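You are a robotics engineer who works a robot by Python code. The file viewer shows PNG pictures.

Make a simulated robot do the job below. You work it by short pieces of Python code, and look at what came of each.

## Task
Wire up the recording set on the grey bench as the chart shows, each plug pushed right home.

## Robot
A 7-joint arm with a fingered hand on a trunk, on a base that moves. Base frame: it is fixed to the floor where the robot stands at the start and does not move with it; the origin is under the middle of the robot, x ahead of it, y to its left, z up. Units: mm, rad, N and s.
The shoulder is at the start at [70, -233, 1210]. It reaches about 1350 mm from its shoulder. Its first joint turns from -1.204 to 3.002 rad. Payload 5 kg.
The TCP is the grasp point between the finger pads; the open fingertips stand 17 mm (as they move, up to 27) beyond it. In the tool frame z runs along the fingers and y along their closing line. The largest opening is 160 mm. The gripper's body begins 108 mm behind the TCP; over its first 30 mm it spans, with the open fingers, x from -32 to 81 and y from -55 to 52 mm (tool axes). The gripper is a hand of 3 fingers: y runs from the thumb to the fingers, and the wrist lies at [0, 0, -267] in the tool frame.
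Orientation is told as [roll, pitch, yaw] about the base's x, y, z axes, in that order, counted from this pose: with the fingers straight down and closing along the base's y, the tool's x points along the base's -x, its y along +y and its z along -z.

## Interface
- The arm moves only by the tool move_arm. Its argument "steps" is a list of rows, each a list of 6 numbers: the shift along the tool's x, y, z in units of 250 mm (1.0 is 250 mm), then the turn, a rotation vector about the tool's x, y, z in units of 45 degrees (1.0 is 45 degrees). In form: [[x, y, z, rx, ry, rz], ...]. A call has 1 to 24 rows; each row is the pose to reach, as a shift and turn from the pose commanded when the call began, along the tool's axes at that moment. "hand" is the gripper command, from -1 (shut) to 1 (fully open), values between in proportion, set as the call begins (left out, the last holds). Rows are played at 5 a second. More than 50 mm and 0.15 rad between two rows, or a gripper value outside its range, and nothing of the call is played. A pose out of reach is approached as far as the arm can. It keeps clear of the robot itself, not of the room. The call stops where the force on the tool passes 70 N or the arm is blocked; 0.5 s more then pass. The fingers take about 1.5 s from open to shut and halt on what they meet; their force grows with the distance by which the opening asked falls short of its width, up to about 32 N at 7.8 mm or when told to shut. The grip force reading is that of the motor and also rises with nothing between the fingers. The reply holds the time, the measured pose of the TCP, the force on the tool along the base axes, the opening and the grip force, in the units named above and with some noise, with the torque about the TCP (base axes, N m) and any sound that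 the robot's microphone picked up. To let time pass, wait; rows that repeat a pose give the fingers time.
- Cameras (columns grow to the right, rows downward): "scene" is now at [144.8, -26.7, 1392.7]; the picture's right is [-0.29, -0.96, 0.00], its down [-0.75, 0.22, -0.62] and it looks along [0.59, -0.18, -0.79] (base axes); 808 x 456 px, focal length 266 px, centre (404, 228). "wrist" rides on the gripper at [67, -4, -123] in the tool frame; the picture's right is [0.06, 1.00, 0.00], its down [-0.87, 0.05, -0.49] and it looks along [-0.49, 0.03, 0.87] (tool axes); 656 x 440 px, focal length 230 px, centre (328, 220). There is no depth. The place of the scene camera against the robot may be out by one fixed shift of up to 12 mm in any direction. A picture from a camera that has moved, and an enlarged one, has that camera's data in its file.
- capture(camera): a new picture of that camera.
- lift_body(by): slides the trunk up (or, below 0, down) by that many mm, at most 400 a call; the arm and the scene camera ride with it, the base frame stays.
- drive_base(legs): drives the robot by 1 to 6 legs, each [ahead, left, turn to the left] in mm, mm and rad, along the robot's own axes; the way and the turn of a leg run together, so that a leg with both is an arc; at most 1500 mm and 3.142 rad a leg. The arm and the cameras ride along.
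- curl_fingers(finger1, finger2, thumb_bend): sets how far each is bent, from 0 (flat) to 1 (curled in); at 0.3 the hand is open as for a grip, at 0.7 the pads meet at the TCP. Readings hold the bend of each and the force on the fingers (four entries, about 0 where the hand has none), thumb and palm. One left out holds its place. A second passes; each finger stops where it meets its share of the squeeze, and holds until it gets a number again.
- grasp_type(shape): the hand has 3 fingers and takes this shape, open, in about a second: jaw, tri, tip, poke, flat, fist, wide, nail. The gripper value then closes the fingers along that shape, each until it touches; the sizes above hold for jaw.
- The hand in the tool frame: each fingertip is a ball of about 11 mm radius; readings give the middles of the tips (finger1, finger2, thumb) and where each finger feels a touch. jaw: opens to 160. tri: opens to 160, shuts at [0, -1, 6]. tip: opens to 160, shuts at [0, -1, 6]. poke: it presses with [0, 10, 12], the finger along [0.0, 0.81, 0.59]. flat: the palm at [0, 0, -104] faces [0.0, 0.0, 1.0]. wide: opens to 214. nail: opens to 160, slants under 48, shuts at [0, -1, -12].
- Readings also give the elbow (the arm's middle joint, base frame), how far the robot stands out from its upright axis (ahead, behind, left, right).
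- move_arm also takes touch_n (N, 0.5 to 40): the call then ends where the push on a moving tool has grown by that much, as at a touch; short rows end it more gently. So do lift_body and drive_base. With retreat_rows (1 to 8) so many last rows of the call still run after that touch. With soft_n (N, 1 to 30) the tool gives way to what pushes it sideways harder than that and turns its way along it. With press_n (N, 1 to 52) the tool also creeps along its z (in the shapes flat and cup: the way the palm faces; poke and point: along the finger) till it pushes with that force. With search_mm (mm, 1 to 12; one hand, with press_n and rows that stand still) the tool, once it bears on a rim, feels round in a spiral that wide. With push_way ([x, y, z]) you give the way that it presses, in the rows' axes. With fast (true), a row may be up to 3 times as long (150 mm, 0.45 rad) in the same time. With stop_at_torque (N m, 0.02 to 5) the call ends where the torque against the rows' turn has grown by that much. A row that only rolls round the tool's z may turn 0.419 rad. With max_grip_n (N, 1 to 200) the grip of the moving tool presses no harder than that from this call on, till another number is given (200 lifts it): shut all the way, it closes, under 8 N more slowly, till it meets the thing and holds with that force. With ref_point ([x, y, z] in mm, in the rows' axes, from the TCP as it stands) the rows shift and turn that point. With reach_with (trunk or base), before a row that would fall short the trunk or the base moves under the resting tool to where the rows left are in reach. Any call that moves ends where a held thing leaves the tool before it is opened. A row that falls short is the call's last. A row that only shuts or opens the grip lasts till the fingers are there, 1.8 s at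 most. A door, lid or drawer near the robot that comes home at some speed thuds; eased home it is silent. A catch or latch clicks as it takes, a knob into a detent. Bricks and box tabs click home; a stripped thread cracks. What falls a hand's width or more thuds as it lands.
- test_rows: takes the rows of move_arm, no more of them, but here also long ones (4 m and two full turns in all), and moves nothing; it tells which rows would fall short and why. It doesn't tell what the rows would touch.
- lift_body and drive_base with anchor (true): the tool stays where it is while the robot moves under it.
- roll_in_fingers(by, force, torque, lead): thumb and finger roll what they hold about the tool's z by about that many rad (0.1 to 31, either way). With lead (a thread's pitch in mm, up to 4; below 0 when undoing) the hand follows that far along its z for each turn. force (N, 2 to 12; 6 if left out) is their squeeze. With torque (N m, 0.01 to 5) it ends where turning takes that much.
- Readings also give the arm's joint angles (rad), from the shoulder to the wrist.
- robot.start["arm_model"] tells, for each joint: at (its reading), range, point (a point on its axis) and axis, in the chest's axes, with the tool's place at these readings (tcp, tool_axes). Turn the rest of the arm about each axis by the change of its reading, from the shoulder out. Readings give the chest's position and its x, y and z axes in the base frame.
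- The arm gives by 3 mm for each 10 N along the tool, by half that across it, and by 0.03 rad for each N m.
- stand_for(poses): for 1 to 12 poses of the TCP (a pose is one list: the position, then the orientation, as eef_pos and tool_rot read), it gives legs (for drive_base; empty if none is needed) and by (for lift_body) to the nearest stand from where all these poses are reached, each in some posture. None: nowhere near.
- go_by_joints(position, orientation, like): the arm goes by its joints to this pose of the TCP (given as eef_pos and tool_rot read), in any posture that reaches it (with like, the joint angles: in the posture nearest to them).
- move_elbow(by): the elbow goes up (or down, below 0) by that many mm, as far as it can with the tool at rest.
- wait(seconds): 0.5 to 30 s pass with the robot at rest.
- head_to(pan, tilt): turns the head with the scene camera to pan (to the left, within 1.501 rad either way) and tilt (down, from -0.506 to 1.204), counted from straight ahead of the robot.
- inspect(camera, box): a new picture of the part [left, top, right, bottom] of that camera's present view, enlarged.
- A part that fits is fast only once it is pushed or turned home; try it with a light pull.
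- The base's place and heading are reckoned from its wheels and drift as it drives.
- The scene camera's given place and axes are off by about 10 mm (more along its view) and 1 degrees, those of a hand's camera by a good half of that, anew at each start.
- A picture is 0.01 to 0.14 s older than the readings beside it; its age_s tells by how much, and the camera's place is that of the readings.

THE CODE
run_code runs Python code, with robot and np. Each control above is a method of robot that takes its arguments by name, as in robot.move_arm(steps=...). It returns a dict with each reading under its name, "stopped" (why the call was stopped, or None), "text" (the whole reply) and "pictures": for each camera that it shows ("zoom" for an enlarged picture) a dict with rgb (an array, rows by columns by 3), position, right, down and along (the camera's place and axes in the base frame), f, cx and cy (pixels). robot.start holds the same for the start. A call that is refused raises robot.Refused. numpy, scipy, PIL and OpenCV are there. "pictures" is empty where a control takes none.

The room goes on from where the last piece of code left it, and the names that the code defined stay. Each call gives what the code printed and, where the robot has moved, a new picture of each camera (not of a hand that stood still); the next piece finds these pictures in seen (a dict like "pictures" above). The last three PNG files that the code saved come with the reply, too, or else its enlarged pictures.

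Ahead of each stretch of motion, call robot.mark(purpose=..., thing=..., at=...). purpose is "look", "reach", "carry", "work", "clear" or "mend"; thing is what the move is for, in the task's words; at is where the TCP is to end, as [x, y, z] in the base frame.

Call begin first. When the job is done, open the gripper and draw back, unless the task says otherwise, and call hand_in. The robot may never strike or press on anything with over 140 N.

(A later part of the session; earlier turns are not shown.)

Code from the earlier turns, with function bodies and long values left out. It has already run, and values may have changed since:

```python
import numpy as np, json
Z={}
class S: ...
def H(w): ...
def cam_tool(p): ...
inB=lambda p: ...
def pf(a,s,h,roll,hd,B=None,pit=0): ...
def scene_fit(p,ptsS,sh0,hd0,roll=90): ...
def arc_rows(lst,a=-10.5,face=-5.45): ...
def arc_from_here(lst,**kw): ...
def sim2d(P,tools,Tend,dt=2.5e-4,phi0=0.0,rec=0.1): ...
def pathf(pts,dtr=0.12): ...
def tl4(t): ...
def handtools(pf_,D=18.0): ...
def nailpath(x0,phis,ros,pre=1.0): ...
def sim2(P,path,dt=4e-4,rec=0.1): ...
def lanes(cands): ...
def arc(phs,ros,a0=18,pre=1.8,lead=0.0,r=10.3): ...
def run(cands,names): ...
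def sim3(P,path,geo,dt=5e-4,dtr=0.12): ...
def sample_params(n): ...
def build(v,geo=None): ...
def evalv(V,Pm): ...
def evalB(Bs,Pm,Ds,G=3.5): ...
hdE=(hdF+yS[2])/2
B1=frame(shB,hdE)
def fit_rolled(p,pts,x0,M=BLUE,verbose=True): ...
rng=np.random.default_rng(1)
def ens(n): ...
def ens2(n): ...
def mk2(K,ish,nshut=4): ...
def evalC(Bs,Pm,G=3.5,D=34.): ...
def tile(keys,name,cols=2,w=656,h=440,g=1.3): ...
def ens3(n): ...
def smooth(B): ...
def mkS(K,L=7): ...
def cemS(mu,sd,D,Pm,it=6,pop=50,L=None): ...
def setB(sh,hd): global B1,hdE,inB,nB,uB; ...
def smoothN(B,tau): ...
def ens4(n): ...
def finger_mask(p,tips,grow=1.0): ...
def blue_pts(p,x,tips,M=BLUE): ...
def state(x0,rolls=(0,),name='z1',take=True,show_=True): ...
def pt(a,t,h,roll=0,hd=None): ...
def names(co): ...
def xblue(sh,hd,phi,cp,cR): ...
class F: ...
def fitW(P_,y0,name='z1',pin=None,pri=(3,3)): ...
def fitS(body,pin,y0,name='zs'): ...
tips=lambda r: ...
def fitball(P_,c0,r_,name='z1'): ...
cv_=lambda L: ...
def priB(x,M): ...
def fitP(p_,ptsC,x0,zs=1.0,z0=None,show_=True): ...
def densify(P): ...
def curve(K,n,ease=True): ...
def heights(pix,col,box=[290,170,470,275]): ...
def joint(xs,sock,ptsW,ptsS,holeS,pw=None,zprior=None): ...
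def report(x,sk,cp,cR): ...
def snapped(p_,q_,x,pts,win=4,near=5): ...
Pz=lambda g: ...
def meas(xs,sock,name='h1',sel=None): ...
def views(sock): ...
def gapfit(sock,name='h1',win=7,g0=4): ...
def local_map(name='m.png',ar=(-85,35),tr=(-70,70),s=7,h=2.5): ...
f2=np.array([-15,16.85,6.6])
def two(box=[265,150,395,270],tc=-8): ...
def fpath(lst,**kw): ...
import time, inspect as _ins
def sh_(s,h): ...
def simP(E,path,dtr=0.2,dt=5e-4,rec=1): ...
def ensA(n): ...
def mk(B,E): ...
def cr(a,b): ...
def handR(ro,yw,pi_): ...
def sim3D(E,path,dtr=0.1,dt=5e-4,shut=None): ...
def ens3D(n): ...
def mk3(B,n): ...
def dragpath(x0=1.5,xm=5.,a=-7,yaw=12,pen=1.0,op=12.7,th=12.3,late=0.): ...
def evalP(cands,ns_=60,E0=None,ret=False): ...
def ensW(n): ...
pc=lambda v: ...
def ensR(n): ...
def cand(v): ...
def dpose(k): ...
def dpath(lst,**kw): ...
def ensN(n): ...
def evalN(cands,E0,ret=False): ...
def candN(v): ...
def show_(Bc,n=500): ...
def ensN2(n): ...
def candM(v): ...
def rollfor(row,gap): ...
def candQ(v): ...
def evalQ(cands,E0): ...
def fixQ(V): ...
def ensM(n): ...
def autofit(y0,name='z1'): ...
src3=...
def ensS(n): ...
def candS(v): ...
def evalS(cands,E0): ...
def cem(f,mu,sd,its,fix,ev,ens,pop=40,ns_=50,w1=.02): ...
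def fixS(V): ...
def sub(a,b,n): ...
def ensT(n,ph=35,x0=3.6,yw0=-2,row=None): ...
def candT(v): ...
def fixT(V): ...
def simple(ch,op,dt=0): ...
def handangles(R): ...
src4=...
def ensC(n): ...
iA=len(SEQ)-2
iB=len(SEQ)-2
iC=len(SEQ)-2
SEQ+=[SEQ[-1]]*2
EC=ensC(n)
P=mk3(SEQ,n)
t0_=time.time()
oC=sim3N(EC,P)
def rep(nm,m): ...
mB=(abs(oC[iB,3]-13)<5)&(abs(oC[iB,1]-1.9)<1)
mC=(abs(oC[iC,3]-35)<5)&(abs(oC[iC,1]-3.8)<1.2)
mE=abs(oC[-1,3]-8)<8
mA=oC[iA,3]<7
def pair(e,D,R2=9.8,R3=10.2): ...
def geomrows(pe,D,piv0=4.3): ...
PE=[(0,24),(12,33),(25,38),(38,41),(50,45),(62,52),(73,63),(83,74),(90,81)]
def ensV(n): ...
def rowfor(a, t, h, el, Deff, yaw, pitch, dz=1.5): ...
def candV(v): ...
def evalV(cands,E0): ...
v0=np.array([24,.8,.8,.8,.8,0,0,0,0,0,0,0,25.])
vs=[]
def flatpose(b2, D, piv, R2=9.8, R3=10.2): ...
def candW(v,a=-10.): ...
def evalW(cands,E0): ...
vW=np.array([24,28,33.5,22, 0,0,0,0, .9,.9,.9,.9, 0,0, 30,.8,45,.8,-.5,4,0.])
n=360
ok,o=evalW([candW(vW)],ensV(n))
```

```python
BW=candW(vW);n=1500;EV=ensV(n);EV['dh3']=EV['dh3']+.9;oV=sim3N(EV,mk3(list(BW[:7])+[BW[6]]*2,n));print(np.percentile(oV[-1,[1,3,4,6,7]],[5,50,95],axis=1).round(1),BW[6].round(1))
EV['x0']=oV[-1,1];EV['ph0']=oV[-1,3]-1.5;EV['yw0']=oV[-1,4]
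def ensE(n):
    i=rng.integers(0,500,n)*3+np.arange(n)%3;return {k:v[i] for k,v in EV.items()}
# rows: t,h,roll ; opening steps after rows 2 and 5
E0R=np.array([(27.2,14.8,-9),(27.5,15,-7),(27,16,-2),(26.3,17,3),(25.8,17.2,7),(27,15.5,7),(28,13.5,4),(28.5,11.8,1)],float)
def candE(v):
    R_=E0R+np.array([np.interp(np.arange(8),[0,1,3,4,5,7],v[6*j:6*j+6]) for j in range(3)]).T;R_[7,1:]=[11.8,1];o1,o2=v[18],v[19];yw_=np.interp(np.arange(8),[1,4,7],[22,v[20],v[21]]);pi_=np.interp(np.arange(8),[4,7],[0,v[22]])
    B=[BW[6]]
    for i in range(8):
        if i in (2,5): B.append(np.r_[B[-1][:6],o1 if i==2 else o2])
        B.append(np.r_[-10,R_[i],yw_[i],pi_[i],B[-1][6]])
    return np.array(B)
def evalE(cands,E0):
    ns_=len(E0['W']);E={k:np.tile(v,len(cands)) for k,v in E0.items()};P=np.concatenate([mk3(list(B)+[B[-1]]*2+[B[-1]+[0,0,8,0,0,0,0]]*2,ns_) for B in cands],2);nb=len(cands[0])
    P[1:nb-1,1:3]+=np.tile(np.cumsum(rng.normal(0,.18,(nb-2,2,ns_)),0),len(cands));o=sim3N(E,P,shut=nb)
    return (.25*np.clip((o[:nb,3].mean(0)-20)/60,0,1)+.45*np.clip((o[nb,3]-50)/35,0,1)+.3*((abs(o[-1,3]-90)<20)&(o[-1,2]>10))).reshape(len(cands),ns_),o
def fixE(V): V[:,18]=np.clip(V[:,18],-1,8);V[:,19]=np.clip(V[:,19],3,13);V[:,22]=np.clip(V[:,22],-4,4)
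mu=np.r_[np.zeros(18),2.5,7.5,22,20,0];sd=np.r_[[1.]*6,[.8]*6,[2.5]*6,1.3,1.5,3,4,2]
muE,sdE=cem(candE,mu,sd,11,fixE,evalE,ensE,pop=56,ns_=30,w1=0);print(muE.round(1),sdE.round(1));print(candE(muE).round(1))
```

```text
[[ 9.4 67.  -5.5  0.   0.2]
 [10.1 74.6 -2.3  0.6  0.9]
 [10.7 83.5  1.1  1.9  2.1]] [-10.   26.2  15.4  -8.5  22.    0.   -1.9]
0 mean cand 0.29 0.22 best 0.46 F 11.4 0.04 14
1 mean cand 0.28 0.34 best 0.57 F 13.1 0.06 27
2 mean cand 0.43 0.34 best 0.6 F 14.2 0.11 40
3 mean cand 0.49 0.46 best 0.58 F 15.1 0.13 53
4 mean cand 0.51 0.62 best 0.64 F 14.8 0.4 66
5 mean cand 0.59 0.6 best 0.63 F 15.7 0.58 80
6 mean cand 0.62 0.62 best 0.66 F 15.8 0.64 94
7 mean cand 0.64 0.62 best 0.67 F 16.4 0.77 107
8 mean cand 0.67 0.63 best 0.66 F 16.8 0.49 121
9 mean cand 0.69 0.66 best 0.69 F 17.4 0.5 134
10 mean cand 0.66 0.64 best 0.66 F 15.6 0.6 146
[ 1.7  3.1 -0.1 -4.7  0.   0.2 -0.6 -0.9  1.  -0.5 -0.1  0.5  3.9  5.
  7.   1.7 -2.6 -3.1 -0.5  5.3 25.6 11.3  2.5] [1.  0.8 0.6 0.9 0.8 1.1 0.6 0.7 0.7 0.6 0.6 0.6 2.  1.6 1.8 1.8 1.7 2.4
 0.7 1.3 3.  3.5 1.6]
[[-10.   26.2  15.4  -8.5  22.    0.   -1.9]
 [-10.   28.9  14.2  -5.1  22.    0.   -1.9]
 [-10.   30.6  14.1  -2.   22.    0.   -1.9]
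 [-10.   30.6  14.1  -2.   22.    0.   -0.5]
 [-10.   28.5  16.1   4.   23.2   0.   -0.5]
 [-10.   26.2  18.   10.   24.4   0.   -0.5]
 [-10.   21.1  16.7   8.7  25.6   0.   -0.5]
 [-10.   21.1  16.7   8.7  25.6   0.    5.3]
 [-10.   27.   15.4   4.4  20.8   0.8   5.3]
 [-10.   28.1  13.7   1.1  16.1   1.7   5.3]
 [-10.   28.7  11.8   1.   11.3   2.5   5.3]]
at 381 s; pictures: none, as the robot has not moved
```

```python
def candX(v,a=-10.,K=3):
    D1,yaw=v[0],v[1];pe=np.array([(0,24),(12,32),(25,37),(38,39),(50,41),(60,43),(69,46)],float);k=np.arange(7);pe[:,1]+=np.interp(k,[0,2,4,6],[0,*v[2:5]])
    G=geomrows(pe,D1)[:,:3];G[:,1]-=np.interp(k,[0,3,6],v[5:8]);G[:,0]+=np.interp(k,[0,3,6],[0,v[8],v[9]]);G[:,1]=np.maximum(G[:,1],11.8);rows=[rowfor(a,*g,D1,yaw,0,dz=.9) for g in G]
    t,h,el=G[-1];Ds=D1+np.cumsum(v[10:10+K]);els=[*v[14:13+K],-1.2];h2=[*np.maximum(v[17:16+K],11.8),11.8]
    for j in range(K):
        op=rowfor(a,0,0,0,Ds[j],yaw,0,dz=.9)[6];rows.append((*rows[-1][:6],op))
        for s_ in (.5,1): rows.append((*rowfor(a,t+v[20]*s_,h+(h2[j]-h)*s_,el+(els[j]-el)*s_,Ds[j],yaw,0,dz=.9)[:6],op))
        t,h,el=t+v[20],h2[j],els[j]
    B=np.array(rows);B[:,3]=np.minimum(B[:,3],26);B[-2:,4]-=np.array([.4,1])*v[21];return np.vstack([B[0]+[0,0,3,0,0,0,0],B])
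def evalX(cands,E0):
    ns_=len(E0['W']);E={k:np.tile(v,len(cands)) for k,v in E0.items()};E['dh3']=E['dh3']+.9;P=np.concatenate([mk3(list(B)+[B[-1]]*2+[B[-1]+[0,0,8,0,0,0,0]]*2,ns_) for B in cands],2);nb=len(cands[0])
    P[2:8,1:3]+=np.tile(np.cumsum(rng.normal(0,.15,(6,2,ns_)),0),len(cands));P[8:nb-1,2]+=np.tile(rng.normal(0,.3,(nb-9,ns_)),len(cands));o=sim3N(E,P,shut=nb)
    return (.25*np.clip(o[6:nb,3].mean(0)/70,0,1)+.5*np.clip((o[nb,3]-45)/35,0,1)+.25*((abs(o[-1,3]-90)<22)&(o[-1,2]>10))).reshape(len(cands),ns_),o
vX=np.array([25,22, 0,0,0, .9,.9,.9, 0,0, 3.5,3,2.5,0, -15,-8,0, 11.8,11.8,11.8, 1,0.]);print(candX(vX).round(1))
n=360;ok,o=evalX([candX(vX)],ensV(n));print(ok.mean(),((abs(o[-1,3]-90)<22)&(o[-1,2]>10)).mean());print(np.median(o,2).round(1));print(np.percentile(o[:,3],[5,15],axis=1).round(0))
```

```text
[[-10.    7.1  28.2  26.   22.    0.   -0.7]
 [-10.    7.1  25.2  26.   22.    0.   -0.7]
 [-10.   11.   24.7  24.8  22.    0.   -0.7]
 [-10.   15.5  23.2  16.8  22.    0.   -0.7]
 [-10.   20.2  20.6   5.8  22.    0.   -0.7]
 [-10.   24.   17.4  -4.2  22.    0.   -0.7]
 [-10.   26.6  14.4 -12.2  22.    0.   -0.7]
 [-10.   28.4  11.8 -18.2  22.    0.   -0.7]
 [-10.   28.4  11.8 -18.2  22.    0.    3. ]
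 [-10.   28.9  11.8 -14.8  22.    0.    3. ]
 [-10.   29.4  11.8 -10.8  22.    0.    3. ]
 [-10.   29.4  11.8 -10.8  22.    0.    6.3]
 [-10.   29.9  11.8  -7.7  22.    0.    6.3]
 [-10.   30.4  11.8  -4.2  22.    0.    6.3]
 [-10.   30.4  11.8  -4.2  22.    0.    9. ]
 [-10.   30.9  11.8  -1.1  22.    0.    9. ]
 [-10.   31.4  11.8   2.3  22.    0.    9. ]]
0.2859677004524403 0.0
[[-13.7   0.    8.3   0.   -0.    0.    0.    0.    0. ]
 [-13.7   1.2   8.7   8.3  -0.    0.    2.2   0.    0. ]
 [-13.7   3.5   9.3  23.2   0.    0.    2.2   0.    0. ]
 [-13.8   5.7   9.3  43.   -0.3   0.    1.1   0.1   0. ]
 [-13.8   7.5   8.7  56.7  -1.3   0.    0.3   0.2   0. ]
 [-13.8   9.    8.1  65.9  -1.4   0.    0.1   0.2   0. ]
 [-13.8  10.3   7.3  74.6  -1.2   0.    0.1   0.2   0. ]
 [-13.6   9.7   8.1  66.1  -1.9   0.    0.    0.1   0. ]
 [-13.5   9.6   8.1  64.4  -2.1   0.    0.    0.8   0. ]
 [-13.5  10.1   7.5  69.   -2.    0.    0.    3.5   0. ]
 [-13.3   9.6   7.8  67.2  -2.    0.    0.    2.7   0. ]
 [-13.2   9.2   7.9  63.4  -1.9   0.    0.    4.5   0. ]
 [-13.2   9.    7.8  61.2  -1.6   0.    0.    8.3   0. ]
 [-13.    8.7   8.4  53.7  -1.    0.    0.    6.8   0. ]
 [-12.9  11.1   8.9  33.4   0.4   0.    0.    0.3   0. ]
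 [-13.   12.1   8.7  20.7   1.9   0.    0.    0.2   0. ]
 [-12.9  13.4   8.7   9.2   6.8   0.8   1.    2.2   0. ]
 [-12.6  13.4   8.6   7.5   9.8   1.7   1.8   3.6   0. ]
 [-12.3  13.4  13.    8.8   6.9   1.3   1.8   3.7   0. ]
 [-12.3  13.4  15.4   8.    6.2   1.5   2.    3.    0. ]]
[[-0.  2. 16. 34. 47. 56. 65. 56. 53. 56. 52. 34. 19.  4.  0.  0.  1.  2.
   3.  3.]
 [-0.  5. 20. 38. 50. 59. 68. 59. 56. 61. 57. 50. 46. 24. 10.  3.  4.  4.
   6.  5.]]
at 381 s; pictures: none, as the robot has not moved
```

```python
s5=src4.replace("-1,1),f4(7))","-1,1),np.array([20,7,7],f4)[:,None])").replace("q=np.minimum(q+f4(25*10)*dt*","q=np.minimum(q+np.array([700,250,250],f4)[:,None]*dt*")
s5=s5.replace("(3,8,n)","(3,11,n)").replace("N=np.zeros((8,n),f4)","N=np.zeros((11,n),f4)").replace("10.6,.4,.4,.4]","10.6,.4,.4,.4,.4,.4,.4]").replace("[1,1,1,1,1,0,0,0]","[1,1,1,1,1,0,0,0,0,0,0]").replace("np.repeat(g('mun')[None],3,0)","np.repeat(g('mun')[None],6,0)").replace("np.full((2,n),3.5,f4),np.repeat(rf[None],3,0)","np.full((2,n),3.3,f4),np.repeat(rf[None],6,0)")
s5=s5.replace("tn=-2.3*Rh[2,1]-g('tnl')*Rh[2,2]","an=np.radians(g('tna')+np.maximum(6-P[6],0)*.7);tv=(Rh[:,1]*np.sin(an)-Rh[:,2]*np.cos(an))*(g('tnl')-.2);tn=tv[2]-.4").replace("return np.concatenate([C[:,IDX],Cn],1)","Ct=(C[:,2]+tv)[:,None]+Rh[:,0,None]*np.array([-7,0,7])[None,:,None];return np.concatenate([C[:,IDX],Cn,Ct],1)")
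s5=s5.replace("G[:,1]+G[:,5:].sum(1),G[:,2]+G[:,4]]","G[:,1]+G[:,5:8].sum(1),G[:,2]+G[:,4]+G[:,8:].sum(1)]").replace("dl[:,[0,1,2,0,2,1,1,1]]","dl[:,[0,1,2,0,2,1,1,1,2,2,2]]").replace("N[1]+N[5:].sum(0),N[2]+N[4],N[5:].sum(0)]","N[1]+N[5:8].sum(0),N[2]+N[4]+N[8:].sum(0),N[5:8].sum(0),N[8:].sum(0)]")
exec(s5)
def ensY(n):
    E=ensV(n);E['tna']=rng.uniform(-14,-5,n);E['dh3']=E['dh3']+.7;E['dt1']=np.full(n,11.);return E
def rowY(a,t,h,el,D,yaw,pitch=0,dz=.7):
    y_=np.radians(yaw);lat=D*np.cos(y_)+15*np.sin(y_);return (a,t,h,el+np.degrees(np.arctan2(1.2+dz,lat)),yaw,pitch,D-21.55),np.hypot(lat,1.2+dz)
def candY(v,a=-7.,raw=False):
    D=v[0];k=np.arange(7);ph=np.array([0,12,24,35,45,52,57.]);e=np.interp(k,[0,2,4,6],[23,*v[1:4]]);yw_=np.interp(k,[0,3,6],v[4:7]);rows=[]
    for i in k:
        De=rowY(a,0,0,0,D,yw_[i])[1];R3=max(10.2,12.6*np.cos(np.radians(min(abs(90-e[i]+3),60))));R2=max(9.8,11.3*np.cos(np.radians(e[i]+5-10)));fx,fy,tx,ty=pair(e[i],De,R2,R3);p=np.radians(ph[i]);c,s=np.cos(p),np.sin(p);pv=4.3+1.2*p+np.interp(i,[0,3,6],[0,v[7],v[8]])
        rows.append(rowY(a,pv+fx*c+fy*s,1.2-fx*s+fy*c-np.interp(i,[0,2,4,6],v[9:13]),e[i]-ph[i],D,yw_[i])[0])
    B=np.array(rows);B[:,3]=np.minimum(B[:,3],26);last=B[-1].copy();last[6]=v[13];t0,h0=last[1:3];rows=[last]
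    for j,(dt_,h_) in enumerate(((3,h0-2.3),(5.5,h0-4.8),(7.5,17.5),(9.5,14.6),(10.5,11.8))):
        rw=np.array([a,t0+dt_+np.interp(j,[0,2,4],v[14:17]),h_+(np.interp(j,[0,2,4],[v[17],v[18],0])),0,np.interp(j,[-1,1,4],[last[4],v[19],v[20]]),0,v[13]]);rw[3]=min(rollfor(rw,-.4),22);rows.append(rw)
    return np.vstack([B[0]+[0,0,3,0,0,0,0],B,rows])
def evalY(cands,E0):
    ns_=len(E0['W']);E={k:np.tile(v,len(cands)) for k,v in E0.items()};P=np.concatenate([mk3(list(B)+[B[-1]]*2+[B[-1]+[0,0,8,0,0,0,0]],ns_) for B in cands],2);nb=len(cands[0])
    P[2:nb-1,1:3]+=np.tile(np.cumsum(rng.normal(0,.14,(nb-3,2,ns_)),0),len(cands));o=sim3N(E,P,shut=nb)
    return (.3*np.clip(o[3:nb,3].mean(0)/58,0,1)+.55*np.clip((o[nb,3]-45)/38,0,1)+.15*((abs(o[-1,3]-90)<22)&(o[-1,2]>8.5))).reshape(len(cands),ns_),o
vY=np.array([17,38,54,72, 22,12,0, 0,0, .9,.9,.9,.9, 8, 0,0,0, 0,0, 15,15.]);print(candY(vY).round(1))
n=360;ok,o=evalY([candY(vY)],ensY(n));print(ok.mean(),((abs(o[-1,3]-90)<22)&(o[-1,2]>8.5)).mean());print(np.median(o,2).round(1));print(np.percentile(o[:,3],[5,15],axis=1).round(0))
```

```text
[[-7.   4.6 29.5 26.  22.   0.  -4.6]
 [-7.   4.6 26.5 26.  22.   0.  -4.6]
 [-7.   8.  25.8 23.7 18.7  0.  -4.6]
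 [-7.  11.5 25.  19.3 15.3  0.  -4.6]
 [-7.  14.4 24.6 16.5 12.   0.  -4.6]
 [-7.  16.9 24.4 14.7  8.   0.  -4.6]
 [-7.  17.1 25.3 17.   4.   0.  -4.6]
 [-7.  15.2 26.  21.4  0.   0.  -4.6]
 [-7.  15.2 26.  21.4  0.   0.   8. ]
 [-7.  18.2 23.7 22.   7.5  0.   8. ]
 [-7.  20.7 21.2 17.2 15.   0.   8. ]
 [-7.  22.7 17.5 10.2 15.   0.   8. ]
 [-7.  24.7 14.6  5.2 15.   0.   8. ]
 [-7.  25.7 11.8  0.5 15.   0.   8. ]]
0.22932276719560227 0.041666666666666664
[[-13.8  -0.    8.3   0.   -0.2   0.    0.4   0.    0.4   0. ]
 [-14.    1.2   8.5   5.1  -1.2   0.    1.    0.4   0.2   0. ]
 [-14.2   3.1   9.1  15.6  -2.2   0.    2.1   0.7   0.4   0. ]
 [-14.4   5.1   9.4  24.6  -3.9   0.    2.    1.1   0.4   0.4]
 [-15.    7.4   9.5  28.6  -8.2   0.    1.5   1.1   0.4   1. ]
 [-15.3   9.2   9.5  26.5 -12.8   0.    0.8   0.7   0.3   0.3]
 [-15.6   9.5   9.5  21.5 -16.6   0.    0.3   0.3   0.1   0. ]
 [-15.9   8.    8.5   1.  -14.8   0.    0.    0.    0.    0. ]
 [-15.9   7.7   8.3   0.  -13.8   0.    0.    0.    0.    0. ]
 [-16.1   7.7   8.3   0.  -13.4   0.    0.    0.    0.    0. ]
 [-16.1   7.6   8.3   0.1 -12.9   0.    0.    0.    0.    0. ]
 [-15.9   8.2   8.4   1.7 -11.4   0.    0.    0.1   0.    0. ]
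 [-15.8   9.    8.3   2.2  -9.2   0.    0.    0.1   0.    0. ]
 [-15.7   9.6   8.4   4.   -3.    1.    1.6   2.3   0.    0. ]
 [-15.5   9.4   8.5   4.3   0.5   1.6   2.1   3.5   0.    0. ]
 [-15.1   9.2  13.    7.2   1.8   1.8   2.    3.6   0.    0. ]]
[[-0.  0.  8. 18. 21. 19. 13. -1. -0. -0. -0. -0.  0.  1.  2.  2.]
 [-0.  1. 11. 20. 24. 21. 16. -0. -0. -0. -0.  0.  0.  1.  2.  4.]]
at 381 s; pictures: none, as the robot has not moved
```

```python
def Rh_(ro,yw,pi_=0): return handR(*[np.radians(np.array([float(x)])) for x in (ro,yw,pi_)])[:,:,0]
def candZ(v,ath=-21.):
    D=v[0];k=np.arange(8);ph=np.array([0,12,25,38,51,64,77,90.]);e=np.interp(k,[0,2,4,6,7],[23,*v[1:5]]);yw_=np.interp(k,[0,4,7],v[5:8]);rows=[];off=np.array([-15,-D,1.9]);a=ath-(Rh_(0,yw_[4])@off)[0]
    for i in k:
        De=rowY(a,0,0,0,D,yw_[i])[1];R3=max(10.2,12.6*np.cos(np.radians(min(abs(90-e[i]+3),60))));R2=max(9.8,11.3*np.cos(np.radians(e[i]+5-10)));fx,fy,tx,ty=pair(e[i],De,R2,R3);p=np.radians(ph[i]);c,s=np.cos(p),np.sin(p);pv=4.3+1.2*p+np.interp(i,[0,4,7],[0,v[8],v[9]])
        rows.append(rowY(a,pv+fx*c+fy*s,max(1.2-fx*s+fy*c-np.interp(i,[0,2,5,7],v[10:14]),11.6),e[i]-ph[i],D,yw_[i])[0])
    B=np.array(rows);B[:,3]=np.minimum(B[:,3],26);th0=B[-1,:3]+Rh_(*B[-1,3:6])@off;rows=[]
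    for s_,sy in ((.55,.25),(.9,.65),(1,1)):
        ro=B[-1,3]+(v[14]-B[-1,3])*s_;y_=B[-1,4]+(v[15]-B[-1,4])*sy;f_=th0+np.array([0,v[16],v[17]])*s_-Rh_(ro,y_)@off;rows.append(np.r_[f_,ro,y_,0,D-21.55])
    last=rows[-1].copy();last[6]=v[18];rows.append(last);a2,t0,h0=last[:3]
    for j,(dt_,h_) in enumerate(((0,h0-.3),(1.6,h0-2),(3.3,15),(4.3,11.8))):
        rw=np.array([a2,t0+dt_+np.interp(j,[0,3],v[19:21]),h_+np.interp(j,[0,1,3],[v[21],v[22],0]),0,np.interp(j,[-1,1,3],[last[4],v[23],v[24]]),0,v[18]]);rw[3]=min(rollfor(rw,-.4),last[3]+(j+1)*12);rows.append(rw)
    return np.vstack([B[0]+[0,0,3,0,0,0,0],B,rows])
def evalZ(cands,E0):
    ok,o=evalY(cands,E0);nb=len(cands[0]);return (.5*np.clip(o[3:nb,3].mean(0)/75,0,1)+.4*np.clip((o[nb,3]-45)/38,0,1)+.1*((abs(o[-1,3]-90)<22)&(o[-1,2]>8.5))).reshape(ok.shape),o
vZ=np.array([18,37,41,52,62, 26,26,22, 0,0, .9,.9,.9,1.2, -6,-3, -2,2, 9, 0,0, 0,0, 12,14.]);print(candZ(vZ).round(1))
n=360;ok,o=evalZ([candZ(vZ)],ensY(n));print(ok.mean(),((abs(o[-1,3]-90)<22)&(o[-1,2]>8.5)).mean());print(np.median(o,2).round(1));print(np.percentile(o[:,3],[5,15],axis=1).round(0))
```

```text
[[-15.4   5.7  29.5  26.   26.    0.   -3.6]
 [-15.4   5.7  26.5  26.   26.    0.   -3.6]
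 [-15.4   9.7  25.5  22.8  26.    0.   -3.6]
 [-15.4  13.9  24.   16.8  26.    0.   -3.6]
 [-15.4  18.9  21.6   5.8  26.    0.   -3.6]
 [-15.4  23.3  18.4  -5.2  26.    0.   -3.6]
 [-15.4  26.4  15.3 -12.7  24.7   0.   -3.6]
 [-15.4  29.2  11.8 -20.2  23.3   0.   -3.6]
 [-15.4  31.4  11.6 -23.1  22.    0.   -3.6]
 [-13.   30.8  16.3 -13.7  15.8   0.   -3.6]
 [ -9.5  28.8  19.4  -7.7   5.8   0.   -3.6]
 [ -6.7  26.5  20.4  -6.   -3.    0.   -3.6]
 [ -6.7  26.5  20.4  -6.   -3.    0.    9. ]
 [ -6.7  26.5  20.1   6.    4.5   0.    9. ]
 [ -6.7  28.1  18.4  11.8  12.    0.    9. ]
 [ -6.7  29.8  15.    5.8  13.    0.    9. ]
 [ -6.7  30.8  11.8   0.5  14.    0.    9. ]]
0.39783836527003186 0.03888888888888889
[[-13.8  -0.    8.3  -0.    0.1   0.    0.    0.    0.    0. ]
 [-13.8   1.2   8.6   4.7  -1.1   0.    0.8   0.1   0.    0. ]
 [-13.8   3.4   9.2  18.5  -1.    0.    2.4   0.    0.    0. ]
 [-13.7   5.8   9.3  33.4  -0.4   0.    3.1   1.    0.3   1. ]
 [-13.7   7.9   9.   46.4  -0.2   0.    2.6   2.1   0.2   2. ]
 [-13.8   9.7   8.3  57.6  -0.4   0.    1.8   3.7   0.1   3.7]
 [-13.9  11.3   7.3  68.7  -0.4   0.    1.    5.8   0.    5.8]
 [-14.2  12.9   6.4  79.5  -0.3   0.    0.2   4.8   0.    4.8]
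 [-14.2  13.4   6.   84.5  -0.2   0.    0.    2.3   0.    2.3]
 [-14.   13.3   6.6  80.4  -0.3   0.    0.    0.6   0.    0.5]
 [-13.9  12.9   7.4  72.8  -1.4   0.    0.1   0.3   0.    0.1]
 [-14.    9.7   9.3  44.1  -2.8   0.    0.    0.    0.    0. ]
 [-13.9   8.    9.3  31.9  -4.6   0.    0.    0.1   0.    0. ]
 [-13.    9.7   9.2  26.7  -3.5   0.    0.    0.3   0.    0. ]
 [-12.2  11.3   9.   17.3  -1.7   0.    0.    0.1   0.    0. ]
 [-11.9  12.4   8.9  14.   -0.2   0.    0.    0.1   0.    0. ]
 [-11.8  13.9   8.7   8.   -4.5   0.7   1.2   1.8   0.    0. ]
 [-11.4  13.8   8.7   7.   -0.5   1.7   2.    3.4   0.    0. ]
 [-10.9  13.9  13.2   9.3  -1.6   0.9   2.    3.1   0.    0. ]]
[[-0.  0. 11. 27. 41. 53. 63. 70. 63. 52. 46. 13. -0.  0.  0.  0.  2.  3.
   4.]
 [-0.  1. 14. 30. 43. 55. 65. 73. 67. 56. 50. 27.  3.  3.  2.  2.  3.  4.
   6.]]
at 381 s; pictures: none, as the robot has not moved
```

```python
def fixZ(V): V[:,0]=np.clip(V[:,0],16,24);V[:,5:8]=np.clip(V[:,5:8],5,32);V[:,15]=np.clip(V[:,15],-14,20);V[:,18]=np.clip(V[:,18],3,12)
vZ[16:18]=[0,0.3]
sd=np.array([1.,3,3,4,4, 3,3,4, .8,1, .3,.4,.7,.8, 3,4, 1,.9, 1.5, 1,1, .6,.6, 4,3.])
muZ,sdZ=cem(candZ,vZ,sd,12,fixZ,evalZ,ensY,pop=56,ns_=24,w1=0);print(muZ.round(1),sdZ.round(1));print(candZ(muZ).round(1))
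```

```text
0 mean cand 0.5 0.48 best 0.65 F 6.8 0.0 18
1 mean cand 0.54 0.48 best 0.76 F 8.7 0.0 37
2 mean cand 0.62 0.61 best 0.73 F 10.0 0.01 57
3 mean cand 0.57 0.67 best 0.86 F 8.5 0.0 75
4 mean cand 0.8 0.76 best 0.88 F 11.6 0.0 95
5 mean cand 0.8 0.85 best 0.9 F 11.8 0.0 114
6 mean cand 0.89 0.86 best 0.9 F 8.4 0.0 134
7 mean cand 0.89 0.87 best 0.89 F 8.9 0.0 154
8 mean cand 0.89 0.83 best 0.9 F 9.6 0.0 175
9 mean cand 0.9 0.9 best 0.9 F 7.9 0.0 197
10 mean cand 0.91 0.9 best 0.91 F 7.7 0.0 220
11 mean cand 0.89 0.9 best 0.9 F 8.8 0.0 243
[ 16.7  38.5  39.8  49.2  65.6  29.5  26.   22.4   0.3   1.4   0.8   0.9
   0.1   1.4   1.3 -13.2  -1.    0.7   4.3  -1.6   0.1   0.1   0.4  15.6
  15.6] [0.5 2.6 1.9 2.9 1.9 2.4 2.2 2.7 0.5 0.5 0.3 0.3 0.5 0.5 1.7 1.6 0.6 0.6
 1.2 0.8 0.9 0.4 0.5 2.9 2.4]
[[-14.8   5.   29.6  26.   29.5   0.   -4.9]
 [-14.8   5.   26.6  26.   29.5   0.   -4.9]
 [-14.8   8.8  25.7  23.7  28.6   0.   -4.9]
 [-14.8  13.   24.5  18.5  27.7   0.   -4.9]
 [-14.8  18.4  22.4   6.2  26.9   0.   -4.9]
 [-14.8  23.2  19.3  -6.1  26.    0.   -4.9]
 [-14.8  27.   16.3 -14.4  24.8   0.   -4.9]
 [-14.8  30.2  12.  -22.7  23.6   0.   -4.9]
 [-14.8  32.3  12.1 -19.3  22.4   0.   -4.9]
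 [-11.7  31.7  16.6  -8.   13.5   0.   -4.9]
 [ -7.1  28.5  19.4  -0.8  -0.7   0.   -4.9]
 [ -3.9  24.8  19.9   1.3 -13.2   0.   -4.9]
 [ -3.9  24.8  19.9   1.3 -13.2   0.    4.3]
 [ -3.9  23.1  19.8  13.3   1.2   0.    4.3]
 [ -3.9  25.3  18.3  13.2  15.6   0.    4.3]
 [ -3.9  27.6  15.2   7.   15.6   0.    4.3]
 [ -3.9  29.1  11.8   0.5  15.6   0.    4.3]]
at 381 s; pictures: none, as the robot has not moved
```

```python
def candH(v,a=-10.):
    yaw=v[0];Ds=np.cumsum(v[1:4]);hs=np.array([26.4,25.4,23.6,21.2,18.8,16.8,14.9,13.2,11.8,11.8]);ts=np.array([6.5,10.5,15,19,22,24,25.6,26.8,27.6,27.6]);el=np.array([24,21,14,6,1,1,0,-.5,-1,-1.]);k=np.arange(10)
    ts=ts+np.interp(k,[0,2,4,6,8],v[4:9]);hs=hs+np.interp(k,[0,2,4,6,8],[*v[9:13],0]);el=el+np.interp(k,[0,2,3,4,5,6,7,8],[0,*v[13:19],0]);stage=[0,0,0,0,0,1,1,2,2,2];rows=[]
    for i in k[:9]:
        rw=np.array(rowfor(a,ts[i],hs[i],el[i],Ds[stage[i]],yaw,0,dz=.7));rw[3]=min(rw[3],26,rollfor(rw,-.6))
        if i and stage[i]!=stage[i-1]: rows.append(np.r_[rows[-1][:6],rw[6]])
        rows.append(rw)
    B=np.array(rows);B[-2:,4]-=np.array([.4,1])*v[19];return np.vstack([B[0]+[0,0,3,0,0,0,0],B])
def evalH(cands,E0):
    ok,o=evalY(cands,E0);nb=len(cands[0]);return (.4*np.clip(o[3:nb,3].mean(0)/60,0,1)+.45*np.clip((o[nb,3]-45)/35,0,1)+.15*((abs(o[-1,3]-90)<22)&(o[-1,2]>8.5))).reshape(ok.shape),o
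def fixH(V): V[:,0]=np.clip(V[:,0],5,30);V[:,2:4]=np.maximum(V[:,2:4],0)
vH=np.r_[22,25,3.5,3.5,np.zeros(5),-.8,-.8,-.5,0,np.zeros(6),0];sd=np.r_[3,1.5,1.2,1.2,[.9]*5,[.4,.5,.7,.7],[3]*6,3]
muH,sdH=cem(candH,vH,sd,13,fixH,evalH,ensY,pop=56,ns_=27,w1=0);print(muH.round(1),sdH.round(1));print(candH(muH).round(1))
```

```text
0 mean cand 0.26 0.27 best 0.62 F 9.6 0.0 19
1 mean cand 0.31 0.37 best 0.64 F 10.5 0.0 34
2 mean cand 0.46 0.51 best 0.68 F 11.8 0.08 52
3 mean cand 0.61 0.53 best 0.77 F 13.1 0.11 68
4 mean cand 0.65 0.63 best 0.73 F 13.3 0.06 82
5 mean cand 0.66 0.67 best 0.75 F 10.6 0.0 96
6 mean cand 0.78 0.69 best 0.8 F 10.1 0.0 108
7 mean cand 0.82 0.79 best 0.82 F 9.3 0.01 120
8 mean cand 0.82 0.79 best 0.81 F 9.3 0.01 130
9 mean cand 0.84 0.82 best 0.83 F 7.9 0.0 140
10 mean cand 0.81 0.81 best 0.81 F 8.2 0.0 150
11 mean cand 0.83 0.85 best 0.84 F 7.3 0.0 162
12 mean cand 0.84 0.84 best 0.83 F 6.3 0.0 172
[ 17.7  23.9   0.5   0.2  -0.7  -0.8  -3.1  -1.6   1.7  -0.8  -0.5  -0.9
   0.9  -0.8   2.   -5.2  -4.3  -8.3 -13.6  -2.4] [2.2 0.8 0.7 0.3 0.8 0.7 0.7 0.6 0.6 0.2 0.4 0.5 0.6 2.  1.9 2.  1.8 2.1
 2.1 1.9]
[[-10.    5.8  28.6  26.   17.7   0.   -1.3]
 [-10.    5.8  25.6  26.   17.7   0.   -1.3]
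 [-10.    9.7  24.7  25.1  17.7   0.   -1.3]
 [-10.   14.2  23.1  17.7  17.7   0.   -1.3]
 [-10.   17.   20.5  12.6  17.7   0.   -1.3]
 [-10.   18.9  17.9   0.3  17.7   0.   -1.3]
 [-10.   18.9  17.9   0.3  17.7   0.   -0.8]
 [-10.   21.6  16.8   1.2  17.7   0.   -0.8]
 [-10.   24.   15.8  -3.8  17.7   0.   -0.8]
 [-10.   24.   15.8  -3.8  17.7   0.   -0.7]
 [-10.   26.9  13.6  -9.6  18.6   0.   -0.7]
 [-10.   29.3  11.8   1.   20.1   0.   -0.7]]
at 381 s; pictures: none, as the robot has not moved
```

```python
def cem2(f,mu,sd,its,fix,ev,ens,pop=56,ns_=27):
    t0_=time.time()
    for it in range(its):
        Vs=mu+sd*rng.normal(size=(pop,len(mu)));Vs[0]=mu;fix(Vs);ok,o=ev([f(v) for v in Vs],ens(ns_));Fm=o[:,5:8].max((0,1)).reshape(pop,-1).mean(1);sc_=ok.mean(1)-.012*np.maximum(Fm-7,0)
        el=np.argsort(-sc_)[:pop//4];print(it,'mean cand',ok[0].mean().round(2),'best',ok[el[0]].mean().round(2),'F',Fm[el].mean().round(1),round(time.time()-t0_),end=' | ');w=np.linspace(2,1,len(el));mu=w@Vs[el]/w.sum();sd=.8*sd+.2*Vs[el].std(0)
    return mu,sd
def fixH(V):
    V[:,0]=np.clip(V[:,0],5,30);V[:,2]=np.maximum(V[:,2],0);V[:,3]=np.maximum(V[:,3],30.5-V[:,1]-V[:,2])
def evalH(cands,E0):
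    ok,o=evalY(cands,E0);nb=len(cands[0]);return (.5*np.clip(o[3:nb,3].mean(0)/60,0,1)+.35*np.clip((o[nb,3]-35)/45,0,1)+.15*((abs(o[-1,3]-90)<22)&(o[-1,2]>8.5))).reshape(ok.shape),o
vH=np.r_[20,24.5,3,3.5,-.7,-.8,-2,-2,-1,-.8,-.6,-.6,0,0,1,0,0,0,0,0];sd=np.r_[3,1.5,1.2,1.2,[1.]*5,[.4,.5,.7,.7],[3]*6,3]
muH,sdH=cem2(candH,vH,sd,15,fixH,evalH,ensY);print();print(muH.round(1),sdH.round(1));BH=candH(muH);print(BH.round(1))
n=600;E0=ensY(n);ok,o=evalH([BH],E0);g=o[len(BH),3]>65;print(g.mean(),[(a,g[(E0['muf']>a)&(E0['muf']<a+.06)].mean().round(2)) for a in (.21,.27,.33,.5,.7)]);print(np.median(o,2).round(1))
```

```text
0 mean cand 0.36 best 0.69 F 9.3 13 | 1 mean cand 0.56 best 0.73 F 8.4 27 | 2 mean cand 0.77 best 0.77 F 8.5 37 | 3 mean cand 0.82 best 0.82 F 9.7 47 | 4 mean cand 0.76 best 0.81 F 8.2 57 | 5 mean cand 0.81 best 0.84 F 8.4 66 | 6 mean cand 0.84 best 0.85 F 8.4 75 | 7 mean cand 0.83 best 0.84 F 8.0 84 | 8 mean cand 0.82 best 0.84 F 7.7 94 | 9 mean cand 0.86 best 0.88 F 8.3 103 | 10 mean cand 0.84 best 0.86 F 7.5 112 | 11 mean cand 0.83 best 0.84 F 7.7 121 | 12 mean cand 0.86 best 0.87 F 7.5 130 | 13 mean cand 0.82 best 0.84 F 7.3 140 | 14 mean cand 0.88 best 0.88 F 7.8 149 | 
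[19.4 25.1  3.8  5.3 -0.8 -0.8 -1.9 -5.2  0.6 -0.4 -0.7 -1.4 -0.4  6.4
  5.4  4.6  1.   3.3  2.1 -8. ] [2.1 0.7 0.7 0.9 0.7 0.5 0.7 0.7 0.8 0.2 0.3 0.5 0.5 1.9 2.1 1.5 1.4 1.4
 1.8 2.5]
[[-10.    5.7  29.   26.   19.4   0.   -0.3]
 [-10.    5.7  26.   26.   19.4   0.   -0.3]
 [-10.    9.7  24.9  26.   19.4   0.   -0.3]
 [-10.   14.2  22.9  24.8  19.4   0.   -0.3]
 [-10.   17.7  20.1  15.8  19.4   0.   -0.3]
 [-10.   20.1  17.4   9.9  19.4   0.   -0.3]
 [-10.   20.1  17.4   9.9  19.4   0.    3.8]
 [-10.   20.5  15.9   5.8  19.4   0.    3.8]
 [-10.   20.4  14.5   6.   19.4   0.    3.8]
 [-10.   20.4  14.5   6.   19.4   0.    9.5]
 [-10.   24.5  13.    2.8  22.6   0.    9.5]
 [-10.   28.2  11.8   0.8  27.4   0.    9.5]]
0.9783333333333334 [(0.21, np.float64(0.92)), (0.27, np.float64(0.98)), (0.33, np.float64(1.0)), (0.5, np.float64(1.0)), (0.7, np.float64(1.0))]
[[-13.7  -0.    8.3  -0.   -0.1   0.    0.    0.    0.    0. ]
 [-13.7   0.9   8.6   6.4  -0.1   0.    1.9   0.    0.    0. ]
 [-13.7   3.4   9.1  21.1  -0.2   0.    3.7   1.3   0.    0. ]
 [-13.7   5.7   9.   35.6  -0.4   0.    5.7   2.5   0.    0. ]
 [-13.7   7.5   8.4  47.   -0.8   0.    7.1   4.4   0.    0. ]
 [-13.6   7.6   8.4  49.2  -1.    0.    6.7   2.8   0.    0. ]
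 [-13.7   7.3   8.2  55.6  -2.1   0.    6.1   2.8   0.    0. ]
 [-13.7   7.3   7.8  59.7  -3.3   0.    7.    4.1   0.    0. ]
 [-13.8   5.7   7.7  67.5  -3.4   0.    3.4   2.    0.    0. ]
 [-13.5   6.6   7.2  74.9  -0.6   0.    1.3   1.8   0.    0. ]
 [-12.5   9.6   6.6  80.    5.5   0.    1.5   1.9   0.    0. ]
 [-12.2  11.    6.4  81.6   8.1   1.1   2.3   3.3   0.    0. ]
 [-12.1  11.1   6.3  82.6  10.9   1.7   2.2   3.8   0.    0. ]
 [-11.6  10.6   8.9  66.7  14.4   0.1   0.    0.3   0.    0. ]]
at 381 s; pictures: none, as the robot has not moved
```

```python
fw=B1(-9.7,-19.6,17.3);hd2=hdE-4.1;u2=np.array([np.cos(np.radians(hd2)),np.sin(np.radians(hd2)),0]);mid=B1(-14.3,-3.8,0)
setB(mid+13.9*u2,hd2);F.pos=inB(fw)*[1,-1,1];F.ref=f2;print(F.pos.round(1),handangles(S.R).round(1))
f2c=np.array([-15,13.2,6.4]);end=np.array([-10,5.7,29.3])+Rh_(26,19.4)@np.array([0,16.85-13.2,-.2]);print(end.round(1))
L=[(*F.pos+[0,.6,1],10.8,15.6,8.5),(-10.3,16.8,21.5,14,16.5,7),(-10.6,15.2,26.5,20,18,4),(-11,11.8,30,24.5,19,1.3),(*end,26,19.4,0)]
print([rollfor(np.r_[k,12.7],.5) for k in L])
robot.mark(purpose='mend',thing=S.thing,at=[float(v) for v in dpose(L[-1])[0]])
r=dpath(L,hand=H(12.7))
r=robot.curl_fingers(finger1=0.63,finger2=0.689,thumb_bend=0.72);S.last=r;print(r['fingertips'],r['bend'],r['finger forces'],r.get('touch'))
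two(box=[290,160,420,280],tc=0)
```

```text
[-10.4  16.1  17.3] [11.  15.5  9.6]
[-11.2   8.9  30.6]
[np.float64(12.25), np.float64(16.75), np.float64(24.0), np.float64(26.0), np.float64(26.0)]
None [0.0, 0.1, 0.1, 0.0, 0.0, 0.0] None tips [[14.6, 17.0, 6.1], [-15.2, 16.5, 6.4], [0.1, -19.6, 4.7]] w 12.4 F [-0.4, 0.1, 0.7] meas-cmd [-0.5 -0.3 -0.7]
[[15.1, 23.4, 6.2], [-15.1, 15.0, 5.9], [-0.5, -8.1, 3.4]] [0.63, 0.68, 0.72] [0.1, 0.0, 0.0, 0.0, 0.1, 0.0] None
ref by camera [-12.1   8.9  30.8] cmd [-11.21238813   8.88200885  30.62944902  26.          19.4       ]
at 383 s; pictures: scene, wrist, z1.png, zs.png
```

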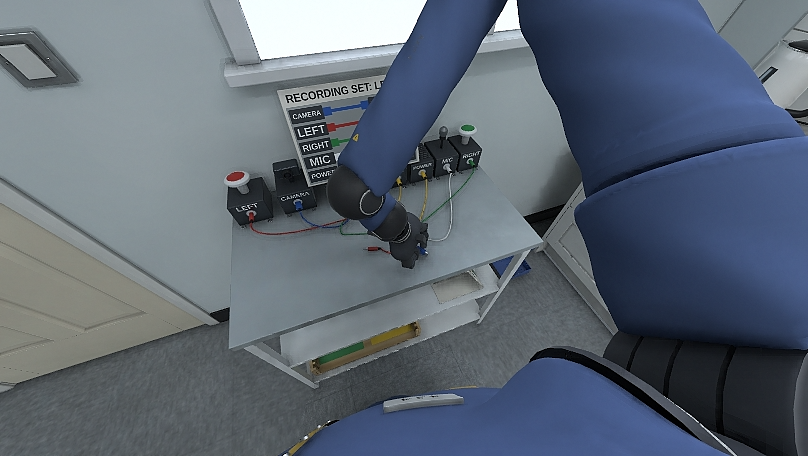

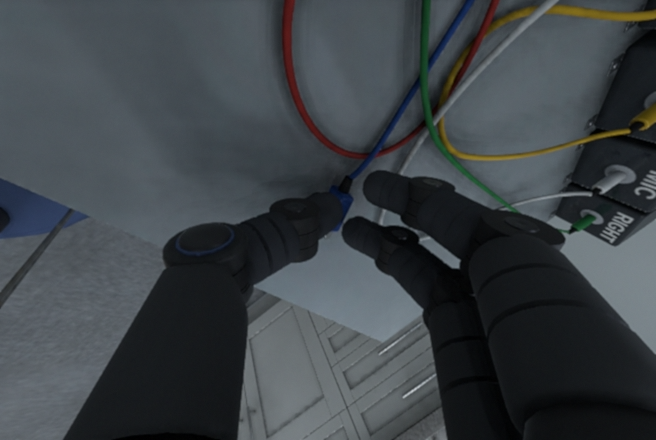

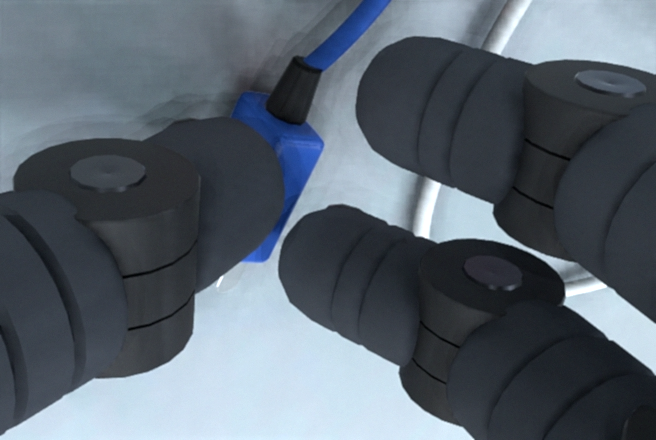

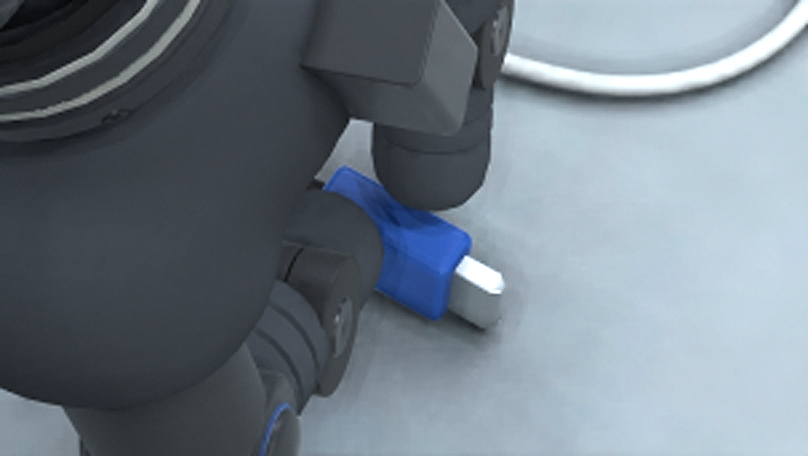

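```python
Pw=np.array([(233,116),(240,96),(247,91),(266,94),(306,123),(323,143),(308,180),(290,218),(267,258),(258,262),(246,261)],float)
yw,xw=fitW(Pw,[-13.9,0,0,0],pin=np.array([(217,288),(226,291),(238,282),(243,268)],float))
ys=fitS([(326,186),(343,167),(352,169),(440,216),(466,232),(472,242),(444,312),(436,320),(405,304),(378,290)],[(466,256),(497,271),(505,283),(499,320),(487,329),(468,319),(449,309)],[-13.9,0,0,0])
b2_=fitball([(279,262),(283,238),(300,215),(335,205),(284,288),(300,308)],np.array([-15,15,6.2]),10.3);b3_=fitball([(285,188),(280,160),(262,134),(228,118),(278,220),(255,250)],np.array([0,-8.1,3.8]),11.2);print(b2_,b3_)
cp,cR=cam_tool(Z['z1']);print('f2',(inB(cp+cR@b2_[0])*[1,-1,1]).round(1),'thumb',(inB(cp+cR@b3_[0])*[1,-1,1]).round(1),handangles(cR).round(1))
```

```text
wrist: mid a,t [-14.2  -0.3] dhd 1.3 PHI -3.6 dh 0.2 pivot t 5.7 cost 6.0
scene: mid a,t [-13.   -0.3] dhd 1.5 PHI 0.4 pivot t 5.1 cost 8.8
(array([-15. ,  14.9,   7. ]), np.float64(0.11)) (array([ 0. , -6.8,  3.9]), np.float64(0.18))
f2 [-11.4   7.5  29.7] thumb [-18.4 -16.7  21.2] [26.  19.4 -0.4]
at 383 s; pictures: o1.png, o2.png
```

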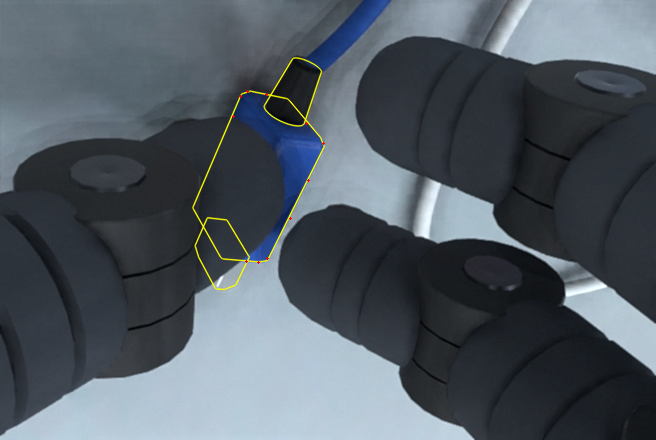

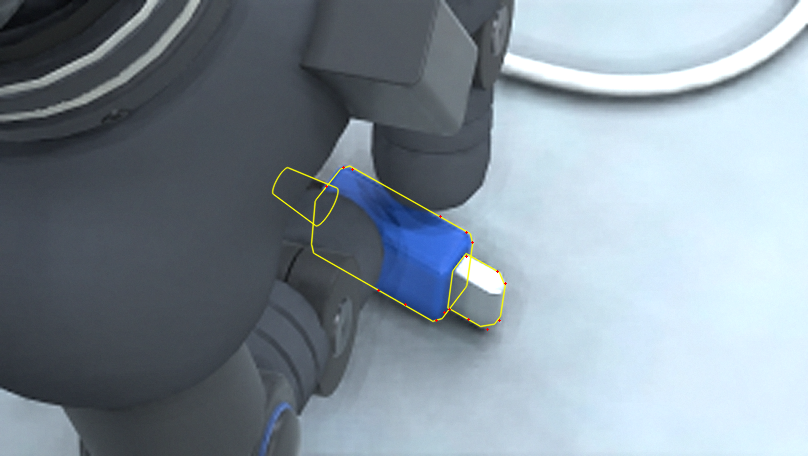

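```python
_rowfor=rowfor
def candH2(v):
    global rowfor
    rowfor=lambda a,t,h,el,D,yaw,p,dz=0:_rowfor(a,t,h,el,D,yaw,p,dz=1.5 if D<27 else .9 if D<31 else .4)
    try: v=v.copy();v[1]=np.hypot(22.2*np.cos(np.radians(v[0]))+15*np.sin(np.radians(v[0])),2.7);return candH(v)
    finally: rowfor=_rowfor
def ensY2(n):
    E=ensY(n);E['dh3']=E['dh3']+.5;E['dt1']=np.full(n,8.5);E['x0']=rng.uniform(-.8,.8,n);E['dh2']=rng.uniform(-.5,.5,n);return E
def fixH2(V): V[:,0]=np.clip(V[:,0],14,22);V[:,1]=25.8;V[:,2]=np.maximum(V[:,2],0);V[:,3]=np.maximum(V[:,3],31.5-V[:,1]-V[:,2]);V[:,19]=np.clip(V[:,19],-3,8)
m0=muH.copy();m0[0]=18;m0[19]=0;m0[3]=4.6
muH2,sdH2=cem2(candH2,m0,np.maximum(sdH,.3),9,fixH2,evalH,ensY2,ns_=36);print();BH=candH2(muH2);print(BH.round(1))
n=600;E0=ensY2(n);ok,o=evalH([BH],E0);g=o[len(BH),3]>65;print(g.mean(),[(a,g[(E0['muf']>a)&(E0['muf']<a+.06)].mean().round(2)) for a in (.21,.27,.33,.5,.7)]);print(np.median(o,2).round(1))
```

```text
0 mean cand 0.86 best 0.87 F 7.2 12 | 1 mean cand 0.84 best 0.88 F 7.2 24 | 2 mean cand 0.8 best 0.84 F 6.7 35 | 3 mean cand 0.86 best 0.87 F 6.8 47 | 4 mean cand 0.83 best 0.85 F 6.9 59 | 5 mean cand 0.86 best 0.88 F 6.8 70 | 6 mean cand 0.84 best 0.87 F 6.7 82 | 7 mean cand 0.82 best 0.86 F 6.6 94 | 8 mean cand 0.87 best 0.88 F 6.8 106 | 
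[[-10.    4.6  28.3  26.   17.8   0.    0.6]
 [-10.    4.6  25.3  26.   17.8   0.    0.6]
 [-10.    9.1  24.4  26.   17.8   0.    0.6]
 [-10.   14.1  22.8  26.   17.8   0.    0.6]
 [-10.   17.4  20.3  17.8  17.8   0.    0.6]
 [-10.   19.6  17.8  12.4  17.8   0.    0.6]
 [-10.   19.6  17.8  12.4  17.8   0.    5.4]
 [-10.   19.6  15.7   5.2  17.8   0.    5.4]
 [-10.   19.2  13.7   4.2  17.8   0.    5.4]
 [-10.   19.2  13.7   4.2  17.8   0.    9.1]
 [-10.   23.7  12.6   2.   18.8   0.    9.1]
 [-10.   27.7  11.8   0.8  20.4   0.    9.1]]
0.9833333333333333 [(0.21, np.float64(0.93)), (0.27, np.float64(1.0)), (0.33, np.float64(0.98)), (0.5, np.float64(1.0)), (0.7, np.float64(1.0))]
[[-13.7  -0.3   8.3   0.1  -0.1   0.    0.9   0.    0.    0. ]
 [-13.7   1.1   8.7   9.7   0.1   0.    3.5   0.    0.    0. ]
 [-13.7   3.7   9.2  25.6   0.    0.    4.6   0.    0.    0. ]
 [-13.7   5.8   8.9  39.3  -0.3   0.    5.9   2.    0.    0. ]
 [-13.7   7.3   8.4  48.9  -0.6   0.    7.    4.1   0.    0. ]
 [-13.7   7.    8.5  49.3  -1.4   0.    6.    2.3   0.    0. ]
 [-13.8   5.9   8.2  60.3  -2.8   0.    4.5   2.2   0.    0. ]
 [-13.8   5.3   7.5  66.   -4.5   0.    5.2   3.4   0.    0. ]
 [-13.9   4.    7.3  71.9  -4.7   0.    3.    2.    0.    0. ]
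 [-13.8   5.6   6.9  77.2  -3.1   0.    1.3   2.3   0.    0. ]
 [-13.4   9.3   6.5  80.8  -0.5   0.    1.3   2.4   0.    0. ]
 [-13.2  10.7   6.3  82.2   1.4   1.5   2.1   3.5   0.    0. ]
 [-13.2  10.8   6.2  82.9   3.1   1.8   2.    3.8   0.    0. ]
 [-12.6  10.2   8.6  66.7   6.6   0.    0.    0.    0.    0. ]]
at 383 s; pictures: none, as the robot has not moved
```

```python
F.ref=np.array([-15,14.9,6.5]);F.pos=np.array([-11.1,7.6,30.2]);HY=19.4
K=lambda i:(-10.3,BH[i,1],BH[i,2],BH[i,3],HY,0)
L=[(-10.6,5.8,29,26,HY,0),(-10.3,4.7,27,26,HY,0),K(1)]+sub(K(1),K(2),3)+sub(K(2),K(3),3)+[K(3)]
robot.mark(purpose='work',thing=S.thing,at=[float(v) for v in dpose(L[-1])[0]])
r=dpath(L)
two(box=[290,160,420,280],tc=5)
yw,xw=autofit([-14,5.5,1,38])
```

```text
None [0.1, 3.0, 0.1, 0.0, 0.8, 0.0] [None, [-13.0, 7.9, 10.5], [-2.2, -1.0, 12.0]] tips [[15.1, 23.4, 6.2], [-14.4, 14.4, 5.4], [-0.5, -8.1, 3.4]] w 21.0 F [0.6, 0.7, 3.5] meas-cmd [-1.  -0.5  0.9]
ref by camera [-9.8 12.7 24.2] cmd [-10.3         14.14424353  22.80703886  26.          19.4       ]
wrist: mid a,t [-13.4   3.3] dhd 1.7 PHI 27.7 dh 0.8 pivot t 4.3 cost 7.9
at 385 s; pictures: scene, wrist, z1.png, zs.png, o1.png
```

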